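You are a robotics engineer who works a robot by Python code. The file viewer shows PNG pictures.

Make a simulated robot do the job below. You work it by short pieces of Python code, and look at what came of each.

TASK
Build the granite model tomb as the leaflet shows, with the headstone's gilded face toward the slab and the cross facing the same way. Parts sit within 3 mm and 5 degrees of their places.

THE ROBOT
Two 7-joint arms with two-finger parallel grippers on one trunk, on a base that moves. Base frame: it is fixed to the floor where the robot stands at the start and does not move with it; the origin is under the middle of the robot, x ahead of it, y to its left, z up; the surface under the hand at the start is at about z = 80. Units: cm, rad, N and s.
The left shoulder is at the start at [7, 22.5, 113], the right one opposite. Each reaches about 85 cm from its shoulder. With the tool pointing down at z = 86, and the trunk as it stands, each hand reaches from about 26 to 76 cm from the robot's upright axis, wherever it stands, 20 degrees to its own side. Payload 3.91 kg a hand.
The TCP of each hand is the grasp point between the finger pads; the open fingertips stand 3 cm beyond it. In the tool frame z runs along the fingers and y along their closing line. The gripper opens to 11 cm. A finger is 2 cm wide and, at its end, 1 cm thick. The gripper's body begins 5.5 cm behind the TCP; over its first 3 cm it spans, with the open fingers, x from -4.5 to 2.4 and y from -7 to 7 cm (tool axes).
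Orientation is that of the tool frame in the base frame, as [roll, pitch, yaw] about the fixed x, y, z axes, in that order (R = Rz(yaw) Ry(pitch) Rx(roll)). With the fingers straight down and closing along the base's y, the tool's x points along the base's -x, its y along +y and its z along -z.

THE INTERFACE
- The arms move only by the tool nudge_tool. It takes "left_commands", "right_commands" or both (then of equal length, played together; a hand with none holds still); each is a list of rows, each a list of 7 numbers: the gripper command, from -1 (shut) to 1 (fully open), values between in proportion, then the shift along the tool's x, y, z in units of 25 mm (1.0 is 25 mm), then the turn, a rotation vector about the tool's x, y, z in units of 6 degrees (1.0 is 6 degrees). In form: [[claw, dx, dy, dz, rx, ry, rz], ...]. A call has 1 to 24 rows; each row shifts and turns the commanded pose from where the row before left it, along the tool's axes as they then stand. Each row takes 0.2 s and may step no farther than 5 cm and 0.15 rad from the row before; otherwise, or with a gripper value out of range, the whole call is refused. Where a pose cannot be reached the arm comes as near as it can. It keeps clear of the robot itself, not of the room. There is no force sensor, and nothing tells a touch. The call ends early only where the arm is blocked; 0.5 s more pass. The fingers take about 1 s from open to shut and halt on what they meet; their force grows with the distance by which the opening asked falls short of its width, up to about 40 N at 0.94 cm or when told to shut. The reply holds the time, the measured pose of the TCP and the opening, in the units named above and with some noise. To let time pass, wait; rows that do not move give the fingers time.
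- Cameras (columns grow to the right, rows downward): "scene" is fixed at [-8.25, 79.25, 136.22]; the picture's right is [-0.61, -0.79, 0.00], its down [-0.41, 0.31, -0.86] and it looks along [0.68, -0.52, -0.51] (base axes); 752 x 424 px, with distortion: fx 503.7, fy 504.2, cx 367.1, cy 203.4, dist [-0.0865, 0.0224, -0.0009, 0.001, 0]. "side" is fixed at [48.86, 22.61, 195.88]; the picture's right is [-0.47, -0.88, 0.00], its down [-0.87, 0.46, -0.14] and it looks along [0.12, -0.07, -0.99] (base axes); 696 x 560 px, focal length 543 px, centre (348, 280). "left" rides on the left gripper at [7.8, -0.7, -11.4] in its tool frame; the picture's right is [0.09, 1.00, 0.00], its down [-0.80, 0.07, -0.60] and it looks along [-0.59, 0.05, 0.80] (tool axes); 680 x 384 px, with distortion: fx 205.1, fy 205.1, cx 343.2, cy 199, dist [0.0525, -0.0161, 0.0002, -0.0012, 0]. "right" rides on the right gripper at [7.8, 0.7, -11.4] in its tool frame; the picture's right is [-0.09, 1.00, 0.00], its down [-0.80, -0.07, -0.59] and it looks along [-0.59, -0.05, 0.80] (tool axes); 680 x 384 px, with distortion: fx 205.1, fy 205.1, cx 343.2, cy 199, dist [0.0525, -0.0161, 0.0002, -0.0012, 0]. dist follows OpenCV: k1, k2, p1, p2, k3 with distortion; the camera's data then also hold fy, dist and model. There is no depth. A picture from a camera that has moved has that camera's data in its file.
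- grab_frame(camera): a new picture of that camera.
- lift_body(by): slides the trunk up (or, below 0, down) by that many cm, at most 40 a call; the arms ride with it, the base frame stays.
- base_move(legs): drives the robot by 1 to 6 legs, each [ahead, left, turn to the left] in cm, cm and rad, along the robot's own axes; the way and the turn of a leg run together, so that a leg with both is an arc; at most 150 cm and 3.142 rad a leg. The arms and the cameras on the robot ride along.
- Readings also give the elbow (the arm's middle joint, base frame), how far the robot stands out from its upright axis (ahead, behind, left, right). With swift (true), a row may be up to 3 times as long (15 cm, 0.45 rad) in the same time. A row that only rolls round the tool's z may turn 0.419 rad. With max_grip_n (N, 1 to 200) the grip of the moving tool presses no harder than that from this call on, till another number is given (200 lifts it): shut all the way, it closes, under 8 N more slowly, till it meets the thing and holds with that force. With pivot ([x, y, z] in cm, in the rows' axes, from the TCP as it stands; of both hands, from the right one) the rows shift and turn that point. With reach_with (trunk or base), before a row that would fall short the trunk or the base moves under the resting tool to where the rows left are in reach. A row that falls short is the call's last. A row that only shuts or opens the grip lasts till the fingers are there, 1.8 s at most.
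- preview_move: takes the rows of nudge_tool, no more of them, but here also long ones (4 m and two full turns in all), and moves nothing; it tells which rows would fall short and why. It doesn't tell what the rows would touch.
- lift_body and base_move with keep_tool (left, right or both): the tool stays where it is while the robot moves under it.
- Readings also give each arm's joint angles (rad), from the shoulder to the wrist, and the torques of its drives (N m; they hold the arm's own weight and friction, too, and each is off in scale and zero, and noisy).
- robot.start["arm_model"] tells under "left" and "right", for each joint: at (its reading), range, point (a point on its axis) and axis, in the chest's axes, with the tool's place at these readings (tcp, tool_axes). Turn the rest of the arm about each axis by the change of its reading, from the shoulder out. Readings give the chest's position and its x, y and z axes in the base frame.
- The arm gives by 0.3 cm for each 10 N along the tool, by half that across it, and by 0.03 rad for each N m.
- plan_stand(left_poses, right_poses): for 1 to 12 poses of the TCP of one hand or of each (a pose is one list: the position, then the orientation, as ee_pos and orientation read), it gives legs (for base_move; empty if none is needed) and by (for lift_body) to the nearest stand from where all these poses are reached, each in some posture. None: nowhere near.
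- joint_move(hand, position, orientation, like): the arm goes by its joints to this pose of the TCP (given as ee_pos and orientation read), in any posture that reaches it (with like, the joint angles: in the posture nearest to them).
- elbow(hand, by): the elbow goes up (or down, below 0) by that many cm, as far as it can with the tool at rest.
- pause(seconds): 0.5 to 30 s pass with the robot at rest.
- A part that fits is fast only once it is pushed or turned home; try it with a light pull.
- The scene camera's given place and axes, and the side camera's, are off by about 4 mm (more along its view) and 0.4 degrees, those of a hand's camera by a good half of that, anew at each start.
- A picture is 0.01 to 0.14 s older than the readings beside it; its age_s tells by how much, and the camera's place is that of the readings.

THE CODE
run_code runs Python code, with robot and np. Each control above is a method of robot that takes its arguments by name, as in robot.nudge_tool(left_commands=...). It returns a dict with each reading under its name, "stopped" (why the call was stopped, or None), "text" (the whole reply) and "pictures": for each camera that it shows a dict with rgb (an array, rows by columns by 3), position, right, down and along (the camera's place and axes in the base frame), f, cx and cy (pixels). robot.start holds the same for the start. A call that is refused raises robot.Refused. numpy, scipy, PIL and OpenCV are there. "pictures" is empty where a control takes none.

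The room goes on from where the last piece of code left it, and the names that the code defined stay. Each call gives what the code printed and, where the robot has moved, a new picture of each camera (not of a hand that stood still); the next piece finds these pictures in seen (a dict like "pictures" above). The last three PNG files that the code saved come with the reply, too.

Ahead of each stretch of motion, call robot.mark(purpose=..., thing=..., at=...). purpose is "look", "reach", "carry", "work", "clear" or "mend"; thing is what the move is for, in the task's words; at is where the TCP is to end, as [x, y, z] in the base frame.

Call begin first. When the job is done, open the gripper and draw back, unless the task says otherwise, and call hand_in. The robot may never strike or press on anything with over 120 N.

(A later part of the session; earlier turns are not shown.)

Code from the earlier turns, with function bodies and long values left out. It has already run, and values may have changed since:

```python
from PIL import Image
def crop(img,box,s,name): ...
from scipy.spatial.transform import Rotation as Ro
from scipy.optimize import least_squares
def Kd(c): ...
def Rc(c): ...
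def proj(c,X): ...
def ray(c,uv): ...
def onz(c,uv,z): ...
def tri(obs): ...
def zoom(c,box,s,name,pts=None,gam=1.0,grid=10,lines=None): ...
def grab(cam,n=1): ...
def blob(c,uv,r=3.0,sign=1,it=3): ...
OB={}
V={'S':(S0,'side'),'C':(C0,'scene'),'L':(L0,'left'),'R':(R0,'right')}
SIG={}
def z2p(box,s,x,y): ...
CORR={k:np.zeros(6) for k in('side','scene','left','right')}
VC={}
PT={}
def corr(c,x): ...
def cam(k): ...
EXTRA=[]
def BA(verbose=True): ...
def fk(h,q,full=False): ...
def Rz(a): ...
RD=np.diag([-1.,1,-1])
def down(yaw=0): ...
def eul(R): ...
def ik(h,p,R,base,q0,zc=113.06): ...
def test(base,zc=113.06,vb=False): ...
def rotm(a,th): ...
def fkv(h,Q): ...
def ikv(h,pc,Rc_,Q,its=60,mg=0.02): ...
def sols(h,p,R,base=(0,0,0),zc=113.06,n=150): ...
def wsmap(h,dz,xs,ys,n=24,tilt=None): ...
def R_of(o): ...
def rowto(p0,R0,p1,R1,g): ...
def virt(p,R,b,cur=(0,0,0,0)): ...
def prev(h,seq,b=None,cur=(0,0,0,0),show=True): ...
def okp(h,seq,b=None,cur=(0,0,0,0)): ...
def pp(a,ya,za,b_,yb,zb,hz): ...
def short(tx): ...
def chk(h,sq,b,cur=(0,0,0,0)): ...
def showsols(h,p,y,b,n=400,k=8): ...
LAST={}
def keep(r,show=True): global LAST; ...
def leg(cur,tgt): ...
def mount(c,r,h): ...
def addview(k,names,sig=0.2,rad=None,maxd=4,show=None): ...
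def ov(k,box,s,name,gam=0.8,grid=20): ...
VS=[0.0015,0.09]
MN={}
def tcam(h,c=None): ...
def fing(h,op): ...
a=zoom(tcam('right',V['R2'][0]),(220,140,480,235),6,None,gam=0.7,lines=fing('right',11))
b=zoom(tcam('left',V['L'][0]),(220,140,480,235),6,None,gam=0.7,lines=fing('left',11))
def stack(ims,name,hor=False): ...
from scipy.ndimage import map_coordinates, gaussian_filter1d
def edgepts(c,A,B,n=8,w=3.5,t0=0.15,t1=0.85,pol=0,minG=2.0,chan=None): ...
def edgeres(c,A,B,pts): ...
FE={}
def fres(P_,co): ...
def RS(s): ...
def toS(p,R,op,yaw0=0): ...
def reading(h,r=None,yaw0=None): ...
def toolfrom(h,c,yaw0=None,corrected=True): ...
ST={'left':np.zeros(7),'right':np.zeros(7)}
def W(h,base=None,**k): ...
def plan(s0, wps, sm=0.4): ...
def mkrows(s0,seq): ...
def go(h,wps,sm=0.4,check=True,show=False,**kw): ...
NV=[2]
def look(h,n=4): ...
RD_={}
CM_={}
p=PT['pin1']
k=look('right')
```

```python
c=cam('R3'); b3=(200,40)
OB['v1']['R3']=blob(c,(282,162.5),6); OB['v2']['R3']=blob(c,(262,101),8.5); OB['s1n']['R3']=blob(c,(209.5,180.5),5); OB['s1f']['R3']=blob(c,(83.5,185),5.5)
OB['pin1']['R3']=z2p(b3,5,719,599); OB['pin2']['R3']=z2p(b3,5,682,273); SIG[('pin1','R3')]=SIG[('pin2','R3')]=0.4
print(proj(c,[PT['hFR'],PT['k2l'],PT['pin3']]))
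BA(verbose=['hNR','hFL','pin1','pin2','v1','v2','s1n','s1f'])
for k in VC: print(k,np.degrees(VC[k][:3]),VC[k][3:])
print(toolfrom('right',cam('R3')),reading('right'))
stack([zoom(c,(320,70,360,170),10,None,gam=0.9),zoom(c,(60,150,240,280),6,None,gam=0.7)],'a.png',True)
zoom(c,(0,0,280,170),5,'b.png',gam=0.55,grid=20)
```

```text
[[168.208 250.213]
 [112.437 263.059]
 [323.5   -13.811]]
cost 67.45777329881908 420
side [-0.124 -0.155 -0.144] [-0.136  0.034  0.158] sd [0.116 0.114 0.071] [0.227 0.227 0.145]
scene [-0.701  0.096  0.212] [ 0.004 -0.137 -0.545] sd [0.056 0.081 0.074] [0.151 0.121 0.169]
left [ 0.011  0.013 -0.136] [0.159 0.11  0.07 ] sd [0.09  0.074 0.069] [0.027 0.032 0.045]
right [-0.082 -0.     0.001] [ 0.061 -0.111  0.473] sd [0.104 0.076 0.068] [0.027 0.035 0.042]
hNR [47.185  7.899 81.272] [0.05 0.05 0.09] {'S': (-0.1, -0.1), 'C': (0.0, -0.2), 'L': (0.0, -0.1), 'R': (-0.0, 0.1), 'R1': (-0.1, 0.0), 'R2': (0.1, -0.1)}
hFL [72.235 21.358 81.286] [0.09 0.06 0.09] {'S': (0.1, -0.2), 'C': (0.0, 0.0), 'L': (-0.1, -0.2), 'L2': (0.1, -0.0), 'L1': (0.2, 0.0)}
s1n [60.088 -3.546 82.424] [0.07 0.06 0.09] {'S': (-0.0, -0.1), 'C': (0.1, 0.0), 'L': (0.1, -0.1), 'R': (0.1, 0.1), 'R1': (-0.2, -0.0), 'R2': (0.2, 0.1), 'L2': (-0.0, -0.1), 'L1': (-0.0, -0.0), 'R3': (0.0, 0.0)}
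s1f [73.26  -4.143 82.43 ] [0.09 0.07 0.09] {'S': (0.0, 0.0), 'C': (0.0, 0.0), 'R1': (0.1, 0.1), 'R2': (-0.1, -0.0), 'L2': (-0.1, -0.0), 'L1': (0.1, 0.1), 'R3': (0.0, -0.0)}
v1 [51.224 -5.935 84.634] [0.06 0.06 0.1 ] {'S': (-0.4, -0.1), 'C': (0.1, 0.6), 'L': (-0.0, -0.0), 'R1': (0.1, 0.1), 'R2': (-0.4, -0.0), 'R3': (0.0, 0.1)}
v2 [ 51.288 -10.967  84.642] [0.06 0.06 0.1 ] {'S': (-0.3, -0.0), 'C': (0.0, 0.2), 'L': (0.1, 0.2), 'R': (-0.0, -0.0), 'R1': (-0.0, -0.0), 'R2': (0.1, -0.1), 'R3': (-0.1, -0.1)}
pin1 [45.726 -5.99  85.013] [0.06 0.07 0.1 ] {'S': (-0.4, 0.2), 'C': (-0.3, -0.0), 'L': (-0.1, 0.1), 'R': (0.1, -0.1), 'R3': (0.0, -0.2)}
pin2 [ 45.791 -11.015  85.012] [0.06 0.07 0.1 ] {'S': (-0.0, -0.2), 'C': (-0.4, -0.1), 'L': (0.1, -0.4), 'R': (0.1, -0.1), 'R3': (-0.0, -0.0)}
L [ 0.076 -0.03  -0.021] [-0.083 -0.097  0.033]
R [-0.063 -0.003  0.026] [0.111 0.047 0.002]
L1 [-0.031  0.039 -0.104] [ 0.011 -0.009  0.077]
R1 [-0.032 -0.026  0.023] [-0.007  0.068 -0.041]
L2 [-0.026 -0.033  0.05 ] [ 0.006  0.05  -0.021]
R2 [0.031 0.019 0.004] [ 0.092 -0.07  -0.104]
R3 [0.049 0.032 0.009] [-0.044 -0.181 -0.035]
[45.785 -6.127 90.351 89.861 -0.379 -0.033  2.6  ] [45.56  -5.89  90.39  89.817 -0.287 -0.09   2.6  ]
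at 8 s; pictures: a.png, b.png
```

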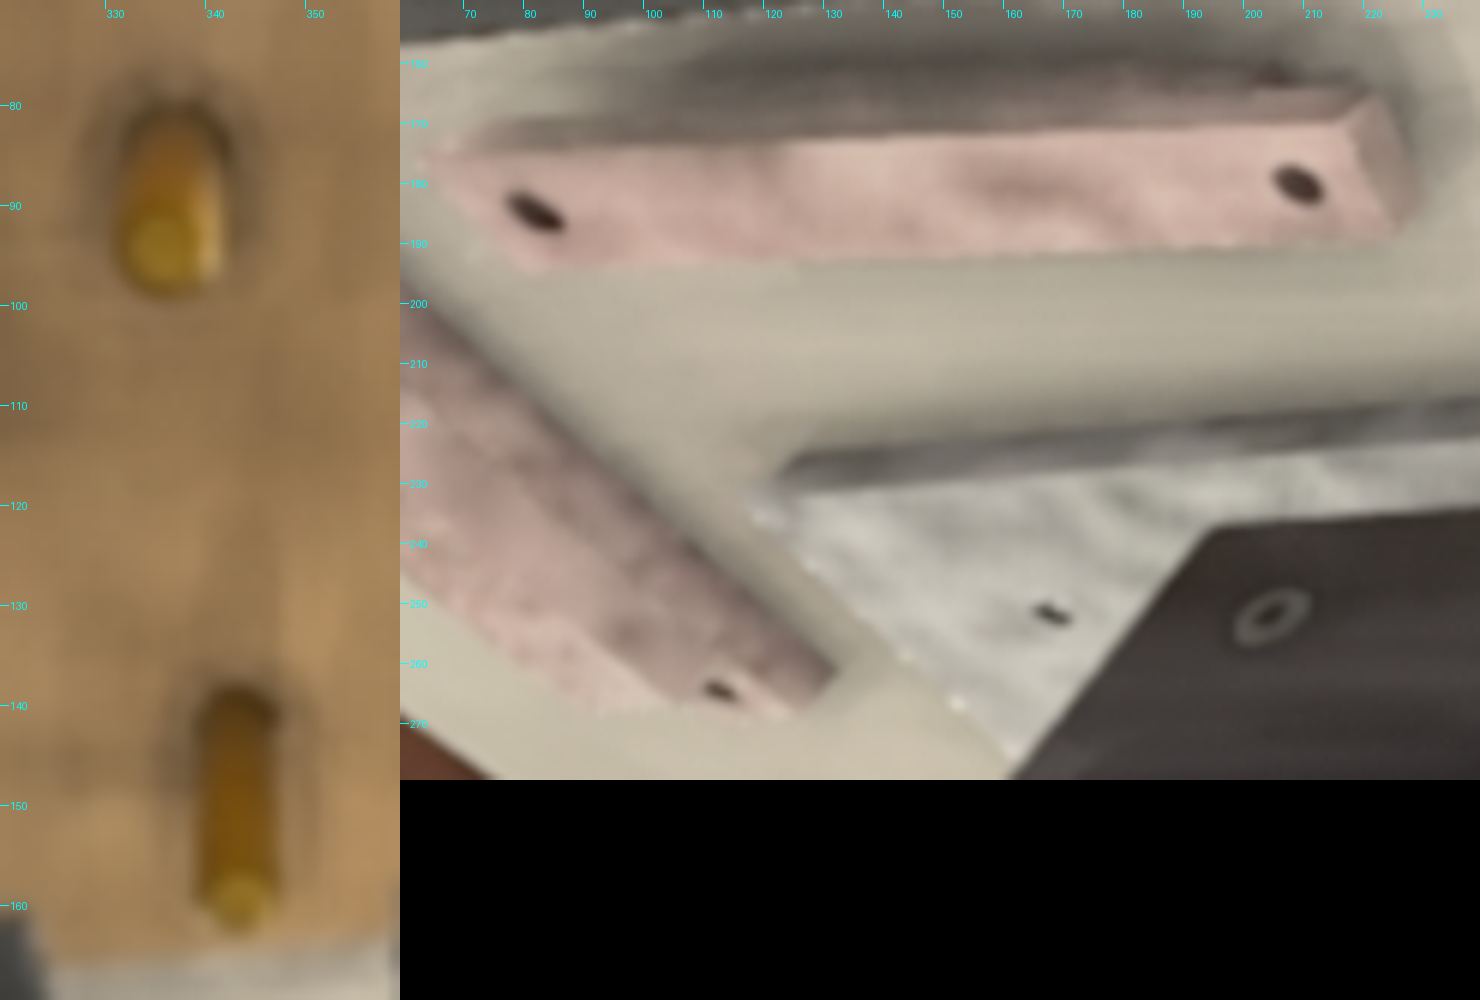

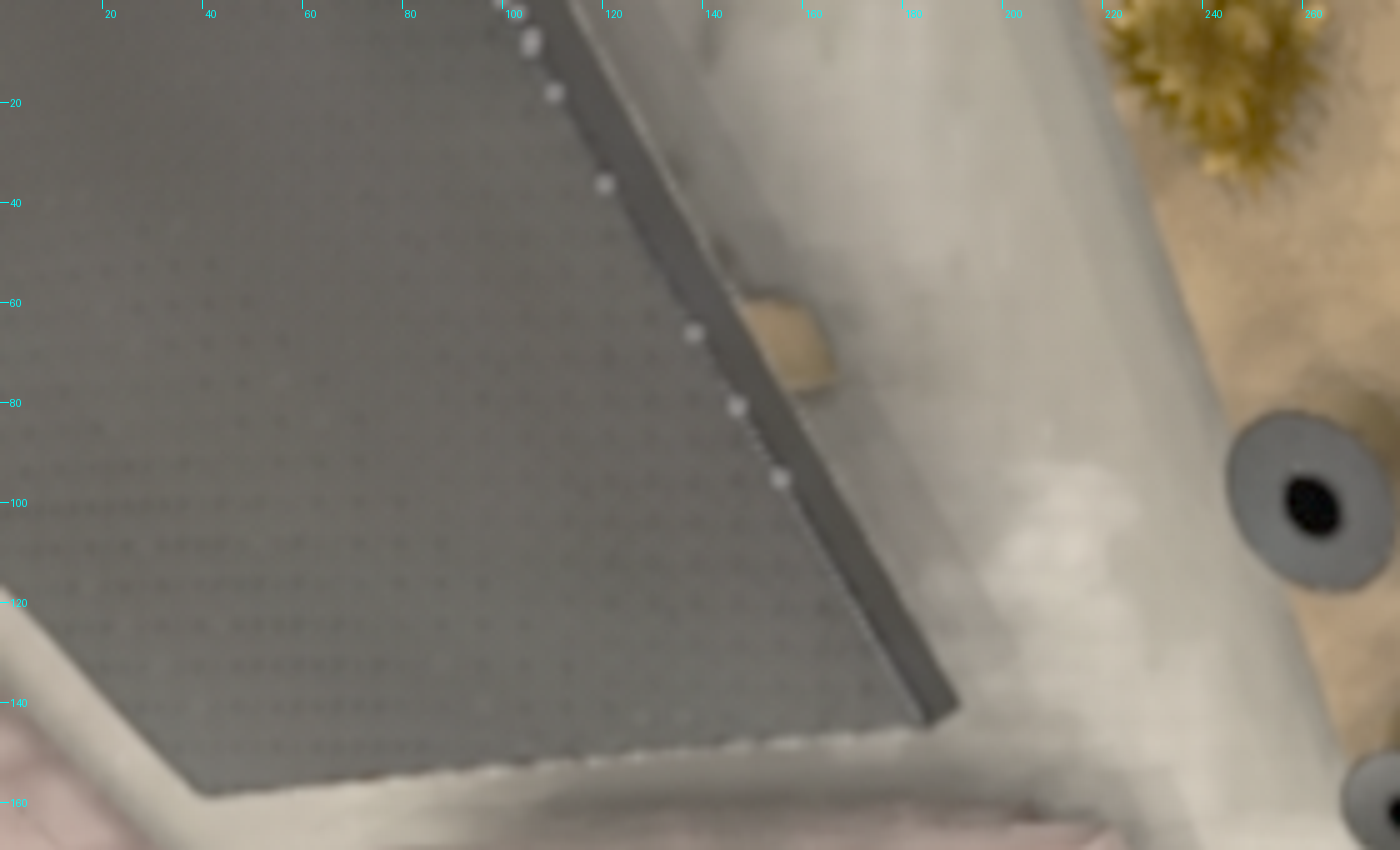

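```python
def rebase(h,k):
    s=toolfrom(h,cam(k)); print('rebase',h,k,(s-ST[h])[:6].round(2)); ST[h][:6]=s[:6]
def go(h,wps,sm=0.4,check=True,show=False,pre=None,post=None,**kw):
    hs=['left','right'] if h=='both' else [h]
    s0=np.concatenate([ST[a] for a in hs]); seq=[]
    if pre is not None: s0=s0.copy(); s0[6::7]=pre; seq.append(s0)
    if wps: seq+=plan(s0,wps,sm)
    if post is not None: s=(seq[-1] if seq else s0).copy(); s[6::7]=post; seq.append(s)
    rows={a:mkrows(ST[a],[s[7*i:7*i+7] for s in seq]) for i,a in enumerate(hs)}
    n=len(seq); nch=int(np.ceil(n/24)); ch=int(np.ceil(n/nch))
    for j in range(0,n,ch):
        args={a+'_commands':rows[a][j:j+ch] for a in hs}
        if check:
            tx=robot.preview_move(**args)['text']
            if 'would fall short' in tx: raise RuntimeError(tx)
        r=keep(robot.nudge_tool(**args,**kw),show)
        for i,a in enumerate(hs): ST[a]=seq[min(n,j+ch)-1][7*i:7*i+7].copy()
        if r['stopped']: print(r['text']); raise RuntimeError('stopped: '+str(r['stopped']))
    for a in hs: print(a,'rows',n,'t',r['clock'],'cmd',ST[a].round(2),'read-cmd',(reading(a)-ST[a]).round(2),'q',np.round(r[a+'_joint angles'],2),'tq',r[a+'_joint torques'])
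    return r
rebase('right','R3')
p=PT['pin1']
r=go('right',[(W('right',p=[p[0],p[1],86.3],yaw=90,tilt=(0,0),op=2.2),8)],post=0)
k=look('right'); print(k,toolfrom('right',V[k][0],corrected=False))
zoom(cam(k),(240,40,440,240),6,'a.png',pts=proj(cam(k),[PT[n] for n in('pin1','pin2','pin3','v1','v2','hNR','hNL','s1n')]),gam=0.8,grid=20)
```

```text
rebase right R3 [ 0.02 -0.02  0.35 -0.14 -0.38 -0.03]
right rows 6 t 10.1 cmd [45.73 -5.99 86.3  90.    0.    0.    0.  ] read-cmd [-0.24  0.01 -0.24  0.27  0.17  0.03  0.61] q [ 1.69  1.   -2.19  2.37 -1.14 -0.32  1.48] tq [8.93, -1.04, 4.7, 1.77, 0.02, -0.03, 0.03]
R4 [45.474 -6.058 85.98  90.311  0.14  -0.034  0.61 ]
at 10 s; pictures: scene, right, side, a.png
```

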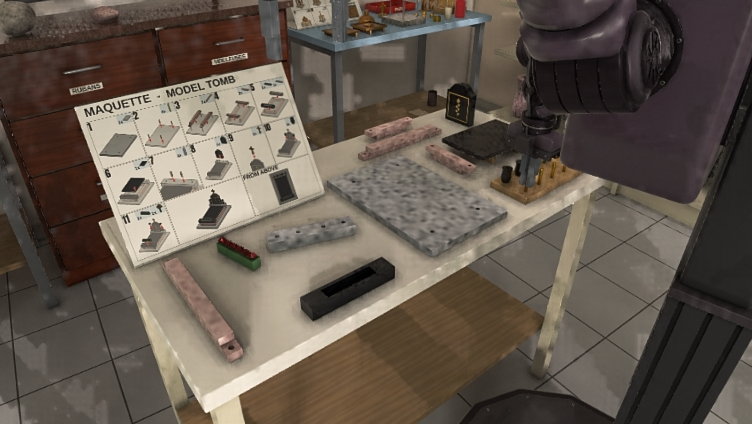

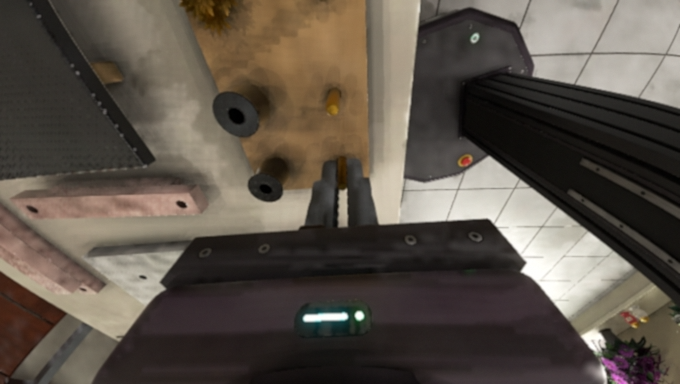

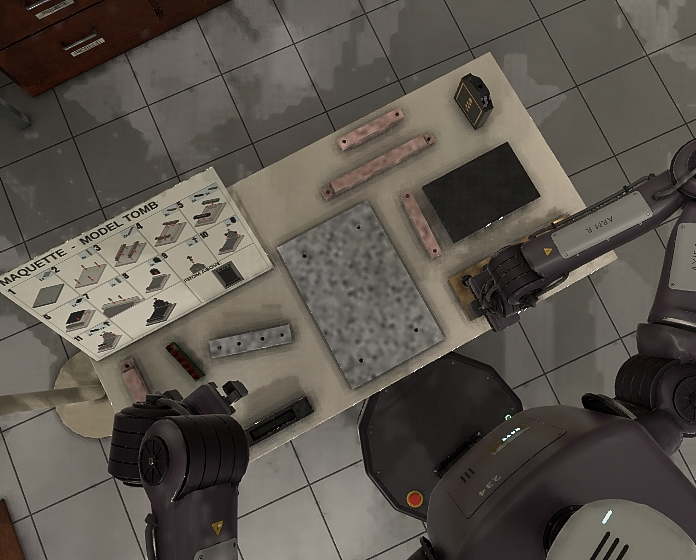

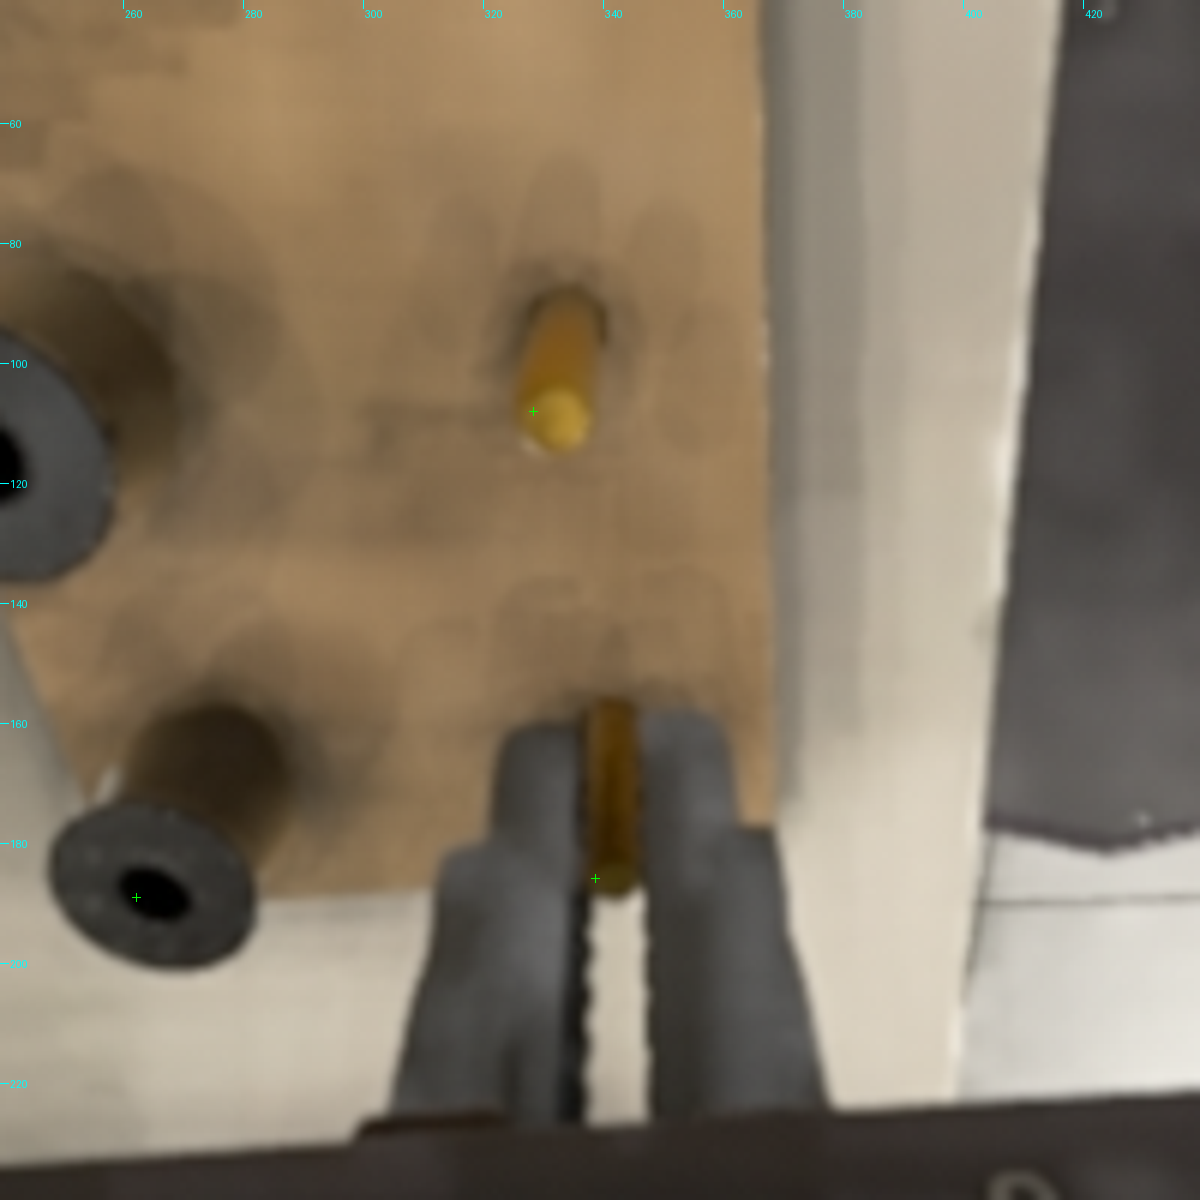

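```python
k5=look('right')
print(toolfrom('right',V['R4'][0],corrected=False),toolfrom('right',V[k5][0],corrected=False),toolfrom('right',seen['right'],corrected=False),V[k5][0]['sd'][0],V['R4'][0]['sd'][0],V['R3'][0]['sd'][0])
for k in('R4',k5):
    c=cam(k)
    print(k,blob(c,(265.5,188.5),7.5),blob(c,(236,116),10),blob(c,(181,204.5),6),blob(c,(34,210),6),blob(c,(143,278),4),blob(c,(84.5,288),4))
print(proj(c,[PT[n] for n in('v1','v2','s1n','s1f','hFR','k2l')]))
```

```text
[45.474 -6.058 85.98  90.311  0.14  -0.034  0.61 ] [45.474 -6.058 85.98  90.311  0.14  -0.034  0.61 ] [45.474 -6.058 85.98  90.311  0.14  -0.034  0.61 ] [0. 0. 0.] [0. 0. 0.] [0. 0. 0.]
R4 [265.233 188.666] [235.872 115.57 ] [181.13  204.094] [ 32.4   209.207] [142.495 276.785] [ 82.567 289.098]
R5 [265.245 188.672] [235.873 115.578] [181.132 204.097] [ 32.398 209.21 ] [142.491 276.781] [ 82.568 289.103]
[[262.266 189.08 ]
 [231.675 115.154]
 [178.145 204.464]
 [ 27.999 209.258]
 [140.291 278.19 ]
 [ 79.514 290.337]]
at 10 s; pictures: none, as the robot has not moved
```

```python
del V['R5']
def eblob(c,X,r=0.45,uv=None,sign=1,zr=None):
    # centroid of a dark round hole of radius r at X, with the window shaped as its projected ellipse
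    g=c['avg'].mean(2)*sign; X=np.array(X,float); u0=proj(c,X)[0]
    J=np.stack([proj(c,X+[.1,0,0])[0]-u0,proj(c,X+[0,.1,0])[0]-u0],1)*10*r
    U,s,_=np.linalg.svd(J); Mi=U@np.diag(1/(s+1.8))@U.T; Mo=U@np.diag(1/(s+3.2))@U.T; R=int(s[0]+5)
    u=u0.copy() if uv is None else np.array(uv,float)
    for it in range(6):
        ui,vi=int(round(u[0])),int(round(u[1]))
        if not(R<=ui<g.shape[1]-R and R<=vi<g.shape[0]-R): return None
        yy,xx=np.mgrid[vi-R:vi+R+1,ui-R:ui+R+1]; D=np.stack([xx-u[0],yy-u[1]],-1); p=g[yy,xx]
        a=np.linalg.norm(D@Mi,axis=-1)<=1; b=(np.linalg.norm(D@Mo,axis=-1)<=1)&~a
        bg=np.percentile(p[b],35); mn=np.percentile(p[a],3)
        if bg-mn<8: return None
        w=np.clip((bg-p)/(bg-mn)-0.25,0,0.5)*a; u=np.array([(w*xx).sum(),(w*yy).sum()])/w.sum()
    return u
def locate(k,verbose=True):
    ns=[n for n in OB if k in OB[n] and n in PT]
    X=np.array([PT[n] for n in ns]); uv=np.array([OB[n][k] for n in ns]); sg=np.array([SIG.get((n,k),0.2) for n in ns])
    c0,t=V[k]
    f=lambda x:np.r_[((proj(corr(c0,CORR[t]+x),X)-uv)/sg[:,None]).ravel(),x/np.array([VS[0]]*3+[VS[1]]*3)]
    r=least_squares(f,np.zeros(6),loss='soft_l1',f_scale=2,x_scale=[.001]*3+[.1]*3); VC[k]=r.x
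    if verbose: print(k,'corr',np.degrees(r.x[:3]).round(2),r.x[3:].round(2),'res',{n:tuple(e.round(1).tolist()) for n,e in zip(ns,proj(cam(k),X)-uv)},'\n  tool',toolfrom(t,cam(k)).round(2))
def match(k,names,sh=(0,0),sig=0.2,maxd=4):
    c=cam(k)
    for n in names:
        u=proj(c,PT[n])[0]+sh; b=eblob(c,PT[n],uv=u)
        if b is not None and np.linalg.norm(b-u)<maxd: OB[n][k]=b; SIG[(n,k)]=sig
        else: print('no match',n,u,b); OB[n].pop(k,None)
match('R3',['v1','v2','s1n','s1f','hFR','k2l'])
match('R4',['v1','v2','s1n','s1f','hFR','k2l'],sh=(3,0))
OB['pin2']['R4']=z2p((240,40),6,557,420); SIG[('pin2','R4')]=0.4
VS=[0.0015,0.12]
BA(verbose=['pin1','pin2','hFL','hFR'])
for k in('R3','R4'): locate(k); print('  read',RD_[k].round(2),'cmd',CM_[k].round(2))
```

```text
cost 71.78059696094024 444
side [-0.124 -0.16  -0.132] [-0.118  0.042  0.18 ] sd [0.114 0.114 0.072] [0.227 0.225 0.157]
scene [-0.689  0.109  0.205] [-0.014 -0.097 -0.547] sd [0.055 0.082 0.072] [0.155 0.121 0.181]
left [ 0.02  -0.003 -0.137] [0.164 0.114 0.067] sd [0.09  0.074 0.07 ] [0.027 0.032 0.046]
right [-0.153 -0.031 -0.029] [ 0.068 -0.131  0.471] sd [0.085 0.071 0.067] [0.026 0.03  0.043]
hFR [72.366  8.195 81.25 ] [0.08 0.06 0.09] {'S': (-0.0, -0.3), 'C': (0.1, 0.0), 'L': (-0.2, -0.1), 'R1': (-0.1, 0.0), 'R2': (0.1, 0.1), 'L2': (-0.1, 0.1), 'L1': (0.0, 0.0), 'R3': (0.2, -0.0), 'R4': (0.0, 0.1)}
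hFL [72.233 21.348 81.264] [0.09 0.07 0.09] {'S': (0.1, -0.2), 'C': (0.0, 0.0), 'L': (-0.1, -0.2), 'L2': (0.1, -0.1), 'L1': (0.2, 0.0)}
pin1 [45.704 -5.994 85.012] [0.06 0.07 0.1 ] {'S': (-0.4, 0.2), 'C': (-0.2, -0.1), 'L': (-0.2, 0.1), 'R': (0.1, -0.2), 'R3': (-0.0, -0.1)}
pin2 [ 45.745 -10.997  85.013] [0.06 0.07 0.1 ] {'S': (-0.0, -0.0), 'C': (-0.4, -0.1), 'L': (-0.0, -0.5), 'R': (0.2, -0.3), 'R3': (0.3, 0.3), 'R4': (-0.4, -0.3)}
R3 corr [ 0.03  0.06 -0.03] [-0.02 -0.2  -0.03] res {'hFR': (0.2, -0.0), 'k2l': (-0.1, 0.1), 's1n': (-0.1, -0.0), 's1f': (0.1, 0.0), 'v1': (-0.0, 0.0), 'v2': (-0.1, -0.1), 'pin1': (-0.0, -0.1), 'pin2': (0.3, 0.3)} 
  tool [45.75 -6.14 90.34 89.9  -0.36 -0.03  0.61]
  read [45.56 -5.89 90.39 89.82 -0.29 -0.09  2.6 ] cmd [45.76 -6.11 90.   90.    0.    0.    2.6 ]
R4 corr [-0.02 -0.02 -0.03] [-0.13  0.01 -0.12] res {'hFR': (0.0, 0.1), 'k2l': (0.0, 0.0), 's1n': (0.1, 0.0), 's1f': (-0.1, -0.2), 'v1': (0.0, 0.0), 'v2': (-0.0, 0.1), 'pin2': (-0.4, -0.3)} 
  tool [45.6  -6.13 86.09 90.32  0.16 -0.06  0.61]
  read [45.49 -5.98 86.06 90.27  0.17  0.03  0.61] cmd [45.73 -5.99 86.3  90.    0.    0.    0.  ]
at 10 s; pictures: none, as the robot has not moved
```

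```python
def totool(h,k,X):
    s=toolfrom(h,cam(k)); return (np.array(X)-s[:3])@RS(s)
print(totool('right','R4',PT['pin1']))
ST['right'][:6]+=0.5*(toolfrom('right',cam('R4'))-ST['right'])[:6]
h='right'; t=PT['hFL']
robot.mark(purpose='carry',thing='first brass pin',at=[t[0],t[1]-0.14,86.4])
r=go(h,[(W(h,z=88.5),5),(W(h,z=91.5,y=-5),12),(W(h,p=[t[0]-1,t[1]-1.1,92.5],yaw=90,tilt=(0,0)),20),(W(h,p=[t[0],t[1]-0.14,91.8],yaw=90,tilt=(0,0)),8),(W(h,p=[t[0],t[1]-0.14,89.8],yaw=90,tilt=(0,0)),5)])
k=look(h); c=cam(k); print(k)
zoom(c,(290,90,400,200),10,'a.png',pts=proj(c,[PT['hFL']]),gam=0.8)
zoom(c,(0,0,680,260),2,'b.png',pts=proj(c,[PT[n] for n in PT if (PT[n]-c['position'])@c['along']>3]),gam=0.8,grid=20)
```

```text
[-0.133 -0.099  1.075]
right rows 18 t 14.7 cmd [72.23 21.21 89.8  90.    0.    0.    0.  ] read-cmd [-0.07 -0.12 -0.04 -0.18  0.23 -0.03  0.61] q [ 1.63 -0.15 -2.1   0.73 -1.22  0.43  1.15] tq [18.89, 0.11, 4.1, -4.95, -0.02, -0.12, -0.05]
R6
at 15 s; pictures: scene, right, side, a.png, b.png
```

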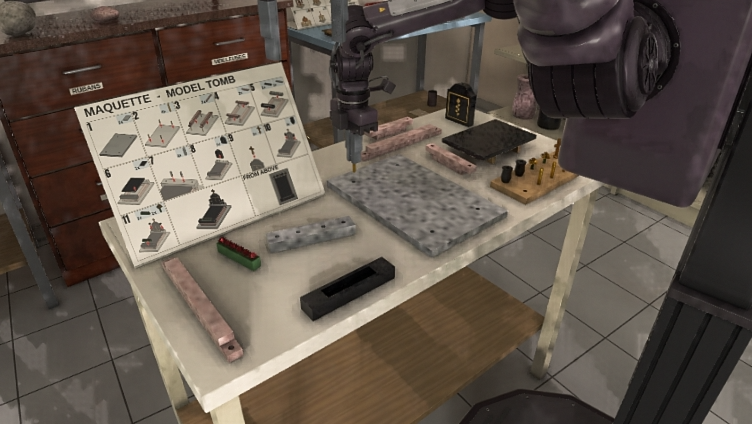

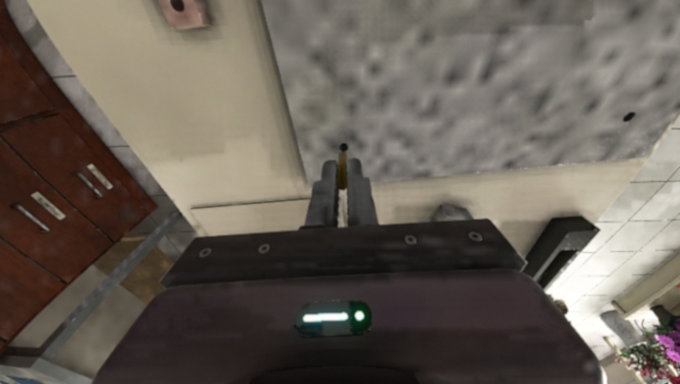

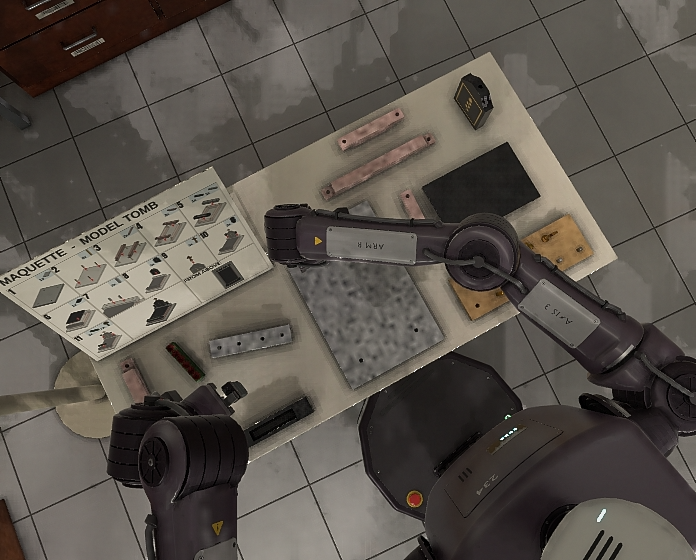

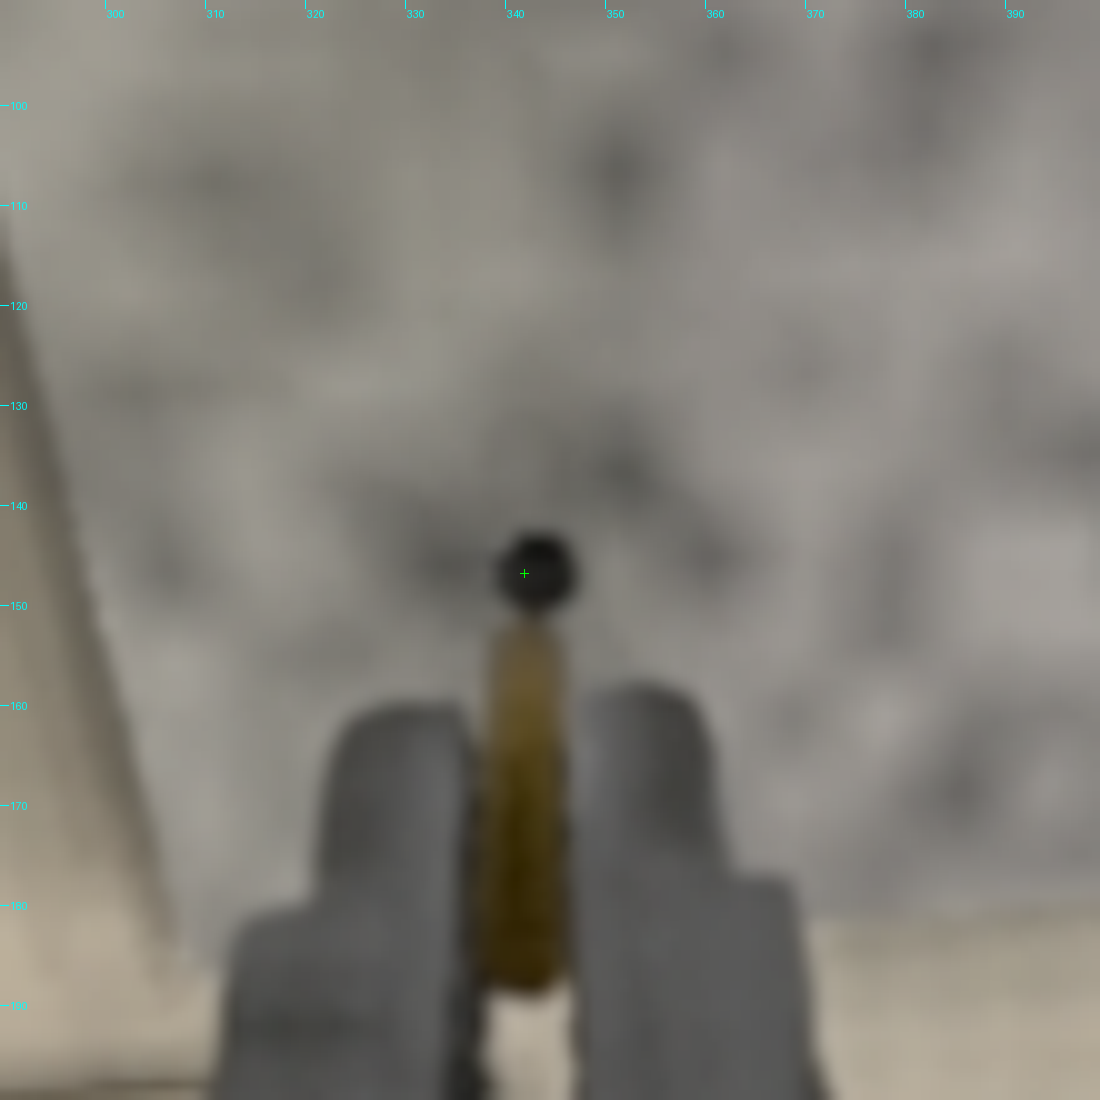

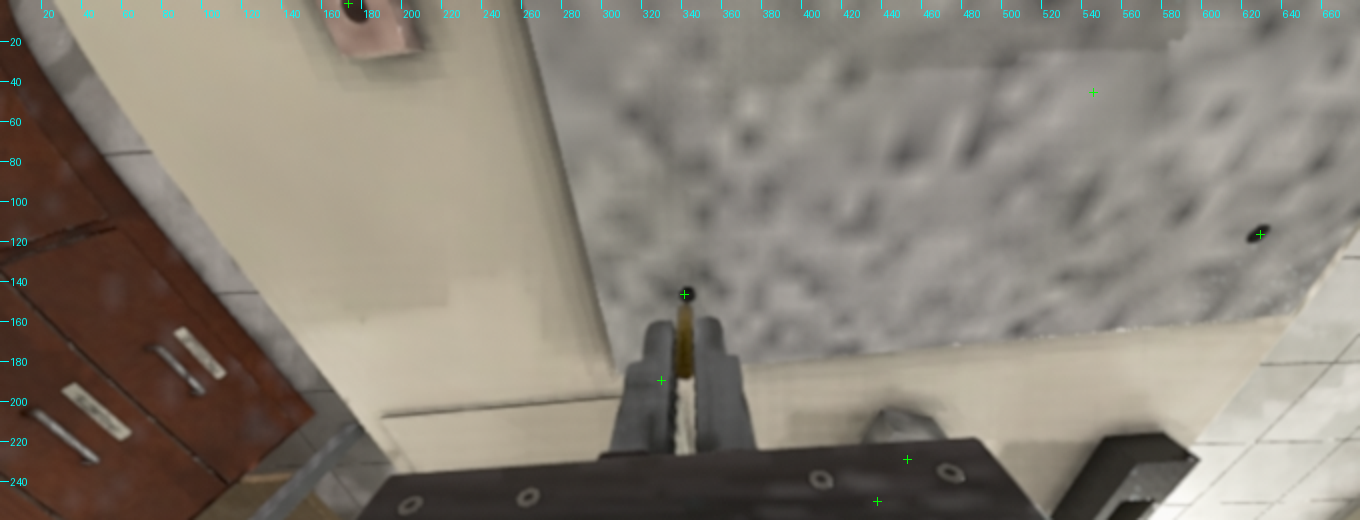

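```python
match('R6',['hFL','hNL'])
BA(verbose=['hFL','hNL'])
locate('R6'); print(RD_['R6'])
print('hole in tool',totool('right','R6',PT['hFL']))
c=cam('R6')
def fixed(name,n=6):
    d=grab(name,n); return corr(d,CORR[name])
Cn=fixed('scene'); s=toolfrom('right',c); Rr=RS(s)
def t2w(X): return s[:3]+np.array(X,float)@Rr.T
a=zoom(Cn,(338,150,372,192),24,None,gam=0.8,grid=5,pts=proj(Cn,[PT['hFL']]+[t2w((-0.13,0,z)) for z in(3,4,5,6,7)]))
b=zoom(c,(325,135,360,195),17,None,gam=0.8,grid=5,pts=proj(tcam('right'),[(-0.13,0,z) for z in(1.08,3,4,5,6,7,8)]))
stack([a,b],'a.png',True)
im=c['avg']; ye=(im[...,0]+im[...,1])/2-im[...,2]
for v in(154,156,158,162,170,180): 
    row=ye[v,334:352]-np.median(ye[v,330:336]); w=np.clip(row,0,None); print(v,(w*np.arange(334,352)).sum()/w.sum(),w.sum()/w.max())
print(ye[146:160,341:345].mean(1).round(0))
g=im.mean(2); print(g[147,335:351].round(0),g[139:154,343].round(0))
```

```text
cost 73.53565456959478 454
side [-0.139 -0.155 -0.15 ] [-0.126  0.035  0.197] sd [0.113 0.113 0.071] [0.227 0.225 0.15 ]
scene [-0.696  0.101  0.188] [ 0.007 -0.087 -0.561] sd [0.055 0.081 0.071] [0.152 0.119 0.175]
left [ 0.04   0.007 -0.146] [0.162 0.118 0.069] sd [0.088 0.074 0.069] [0.027 0.032 0.046]
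right [-0.153 -0.012 -0.021] [ 0.062 -0.13   0.465] sd [0.084 0.07  0.064] [0.025 0.03  0.043]
hNL [46.957 21.091 81.242] [0.05 0.05 0.08] {'S': (-0.0, 0.1), 'C': (-0.0, 0.0), 'L': (-0.1, 0.2), 'R': (-0.1, 0.0), 'R1': (0.1, -0.2), 'R2': (-0.1, 0.0), 'L2': (-0.0, 0.1), 'R6': (0.0, 0.1)}
hFL [72.193 21.376 81.262] [0.07 0.06 0.08] {'S': (0.1, -0.1), 'C': (0.0, 0.0), 'L': (-0.0, -0.2), 'L2': (0.2, -0.1), 'L1': (0.2, 0.0), 'R6': (-0.1, -0.1)}
R6 corr [ 0.   -0.    0.07] [-0.07  0.03 -0.12] res {'hNL': (0.0, 0.1), 'hFL': (-0.1, -0.1)} 
  tool [72.2  20.99 89.64 89.72  0.33 -0.09  0.61]
[72.16  21.09  89.76  89.816  0.229 -0.035  0.61 ]
hole in tool [-0.34   0.024  8.375]
154 342.25615763546796 5.523809523809524
156 342.2146507666099 5.929292929292929
158 342.10085134250164 6.2326530612244895
162 341.8513392857143 7.225806451612903
170 341.8106716592558 7.898336414048059
180 341.5615887380593 8.762114537444933
[ 2.  2.  2.  3.  5.  9. 15. 20. 25. 29. 32. 34. 36. 38.]
[ 67.  68.  71.  71.  54.  33.  25.  21.  19.  18.  17.  22.  48.  81. 100. 108.] [88. 87. 87. 78. 45. 13. 11. 17. 19. 18. 17. 24. 38. 50. 53.]
at 15 s; pictures: a.png
```

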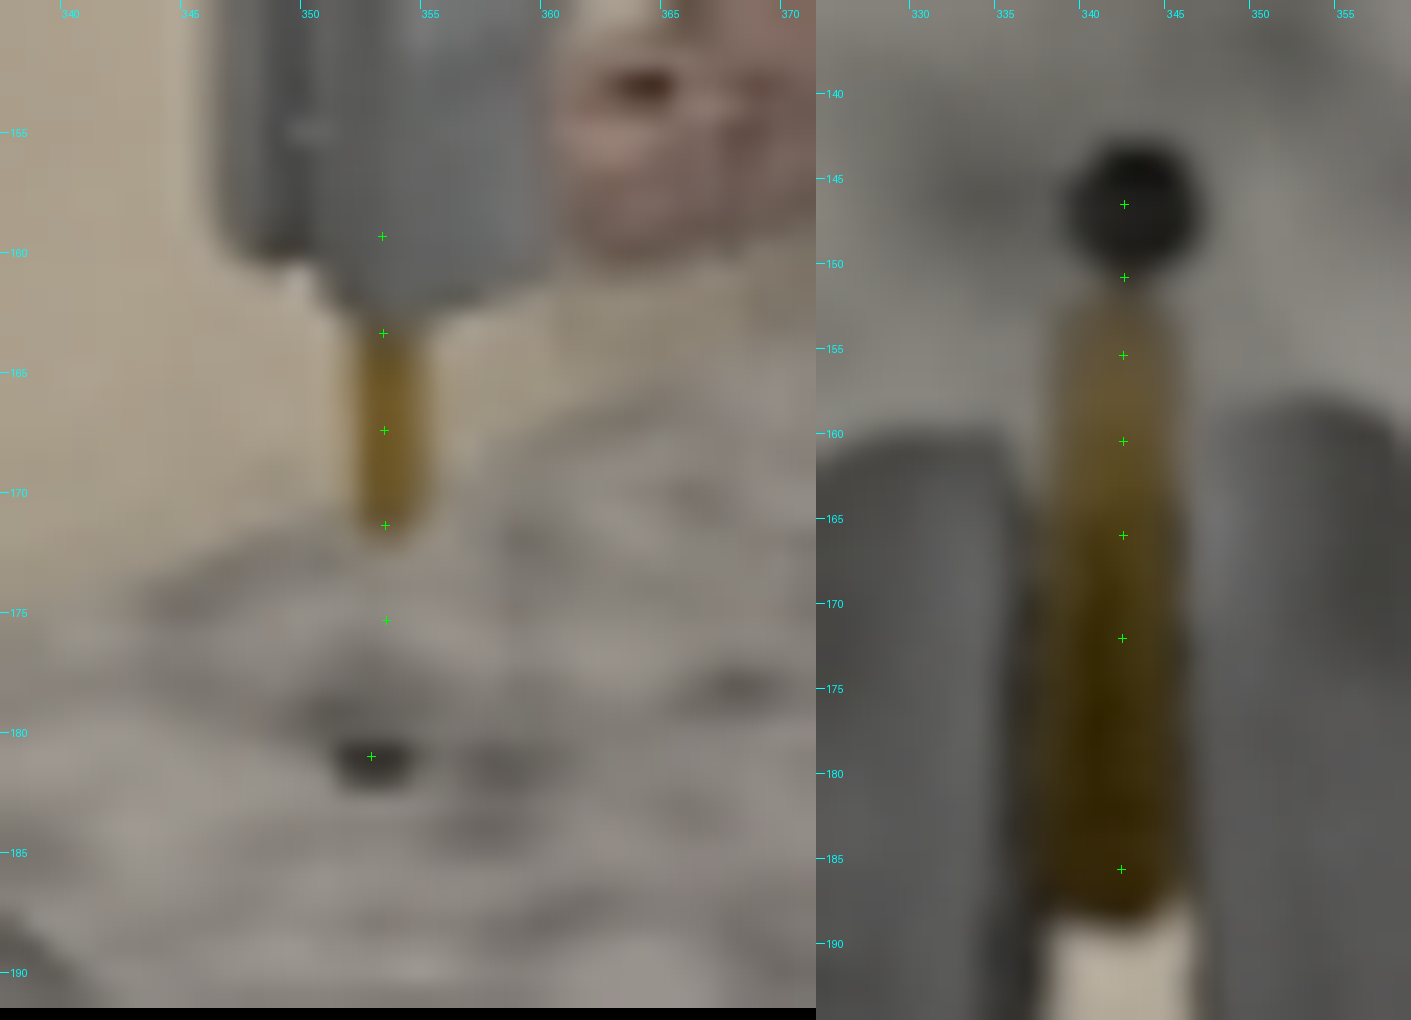

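```python
h='right'; rebase(h,'R6'); TIP=np.array([-0.13,-0.04,6.1])
def aim(h,tip,target,**k):
    s=W(h,**k); s[:3]=np.array(target)-RS(s)@tip; return s
t=PT['hFL']
r=go(h,[(aim(h,TIP,t+[0,0,1.2]),4),(aim(h,TIP,t+[0,0,0.3]),3)])
k=look(h); c=cam(k); print(k)
match(k,['hNL']); locate(k); print(RD_[k])
c=cam(k); Cn=fixed('scene'); s=toolfrom('right',c); Rr=RS(s)
a=zoom(Cn,(338,155,372,192),24,None,gam=0.8,grid=5,pts=proj(Cn,[PT['hFL']]+[t2w((-0.13,-0.04,z)) for z in(3,4,5,6.1)]))
b=zoom(c,(315,125,370,180),16,None,gam=0.8,grid=5,pts=proj(c,[t]))
stack([a,b],'a.png',True)
```

```text
rebase right R6 [-0.03 -0.22 -0.16 -0.28  0.33 -0.09]
right rows 5 t 15.9 cmd [72.14 21.21 87.66 89.72  0.33 -0.09  0.  ] read-cmd [-0.08  0.21  0.3   0.1  -0.1   0.05  0.61] q [ 1.59 -0.18 -2.12  0.68 -1.2   0.43  1.14] tq [18.94, 0.87, 3.91, -4.23, 0.02, -0.19, -0.03]
R7
R7 corr [ 0.01 -0.01 -0.01] [-0.03 -0.05  0.03] res {'hNL': (-0.0, -0.0)} 
  tool [72.09 21.38 87.79 89.94  0.28 -0.01  0.61]
[72.06  21.42  87.96  89.816  0.229 -0.035  0.61 ]
at 16 s; pictures: scene, right, side, a.png
```

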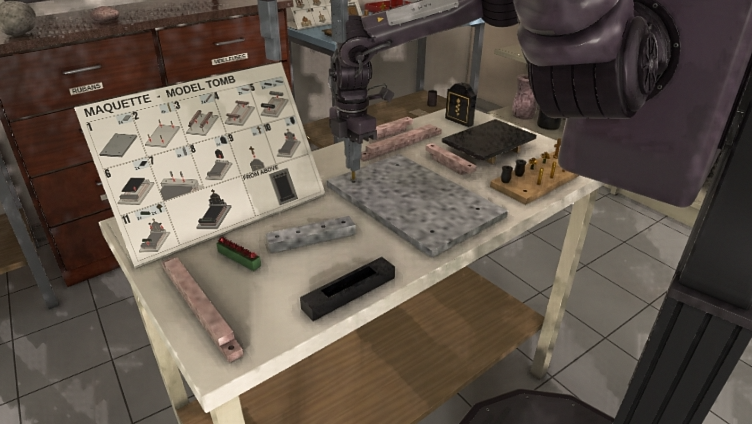

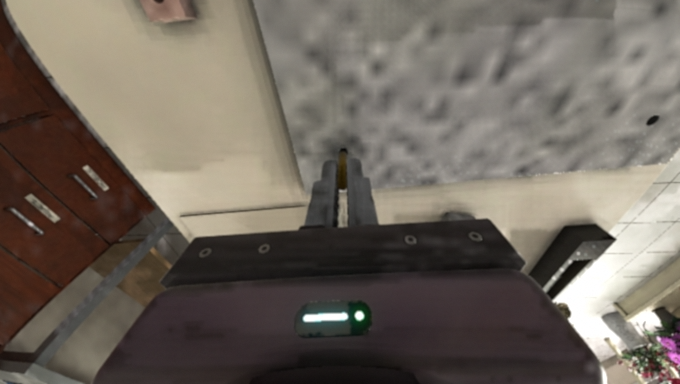

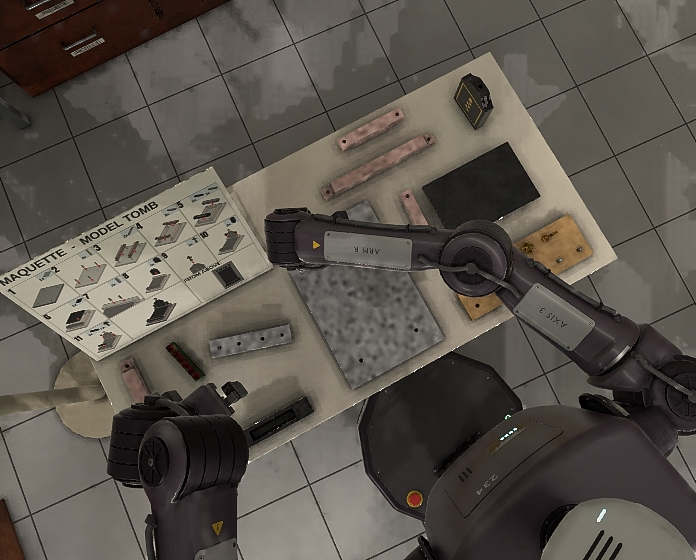

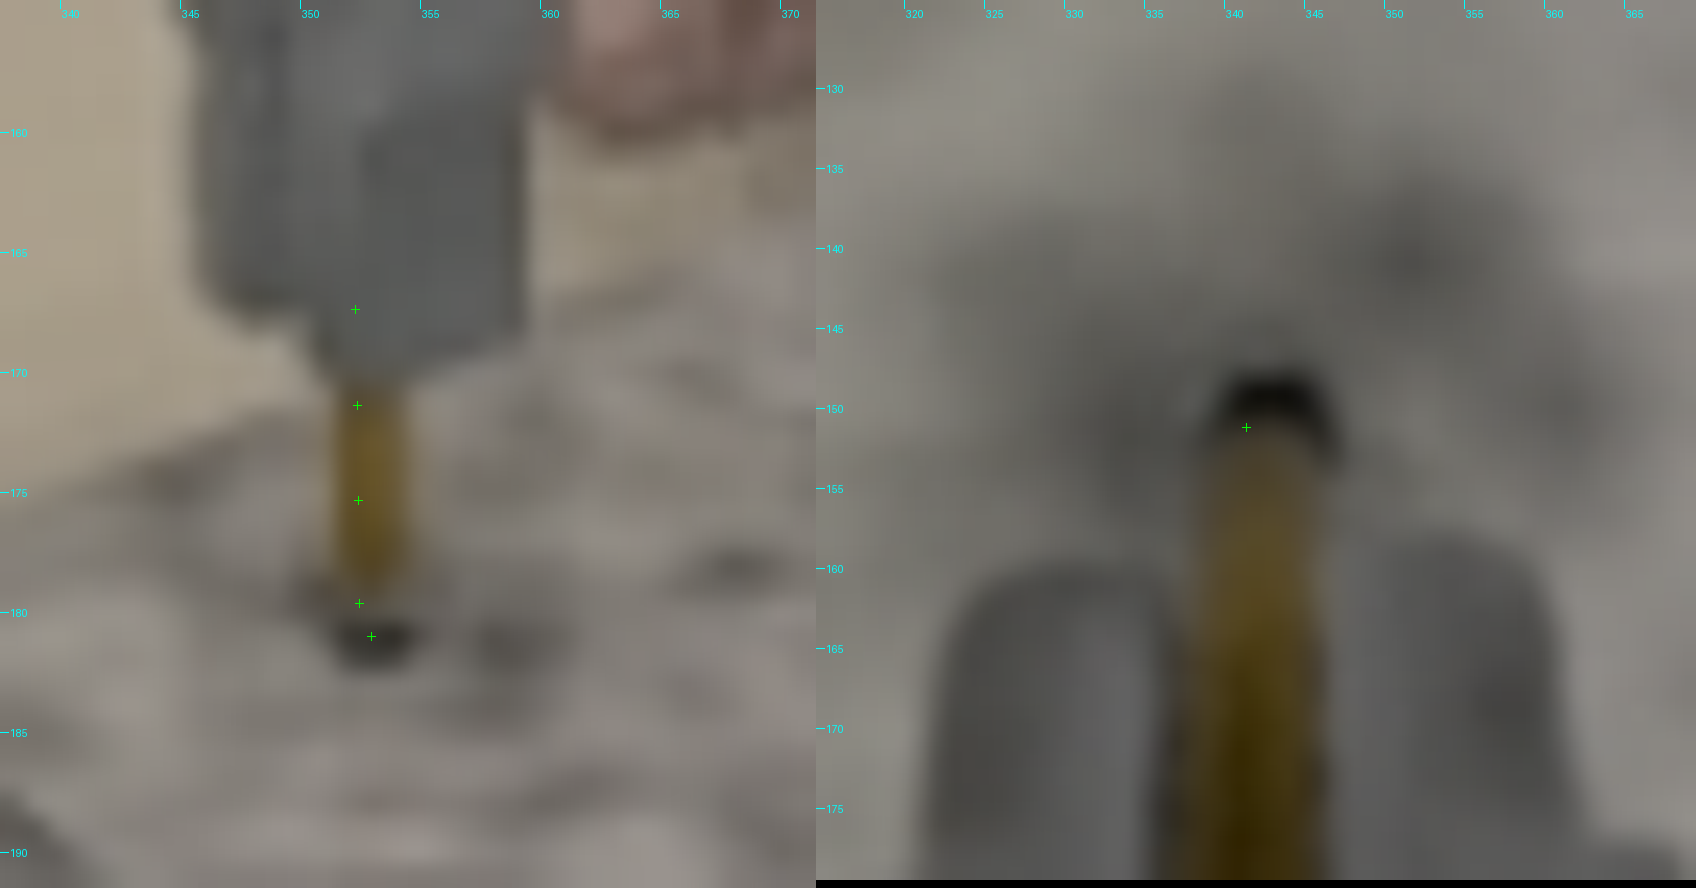

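```python
r=go(h,[(W(h,d=[-0.04,-0.03,-0.4]),2),(W(h,d=[-0.04,-0.03,-1.7]),2)])
k=look(h); c=cam(k); print(k,RD_[k],toolfrom(h,c))
Cn=fixed('scene'); s=toolfrom('right',c); Rr=RS(s)
a=zoom(Cn,(338,155,372,192),24,None,gam=0.8,grid=5,pts=proj(Cn,[PT['hFL']]+[t2w((-0.13,-0.04,z)) for z in(3,4,5,6.1)]))
b=zoom(c,(315,140,370,195),16,None,gam=0.8,grid=5,pts=proj(c,[t]))
stack([a,b],'a.png',True)
```

```text
right rows 7 t 17.7 cmd [72.1  21.18 85.96 89.72  0.33 -0.09  0.  ] read-cmd [ 0.04  0.27  0.17  0.1  -0.1   0.05  0.61] q [ 1.54 -0.2  -2.14  0.63 -1.18  0.44  1.13] tq [18.44, -0.48, 3.04, -4.51, 0.14, -0.23, -0.03]
R8 [72.14  21.45  86.13  89.816  0.229 -0.035  0.61 ] [72.085 21.421 86.046 89.875  0.264  0.009  0.61 ]
at 18 s; pictures: scene, right, side, a.png
```

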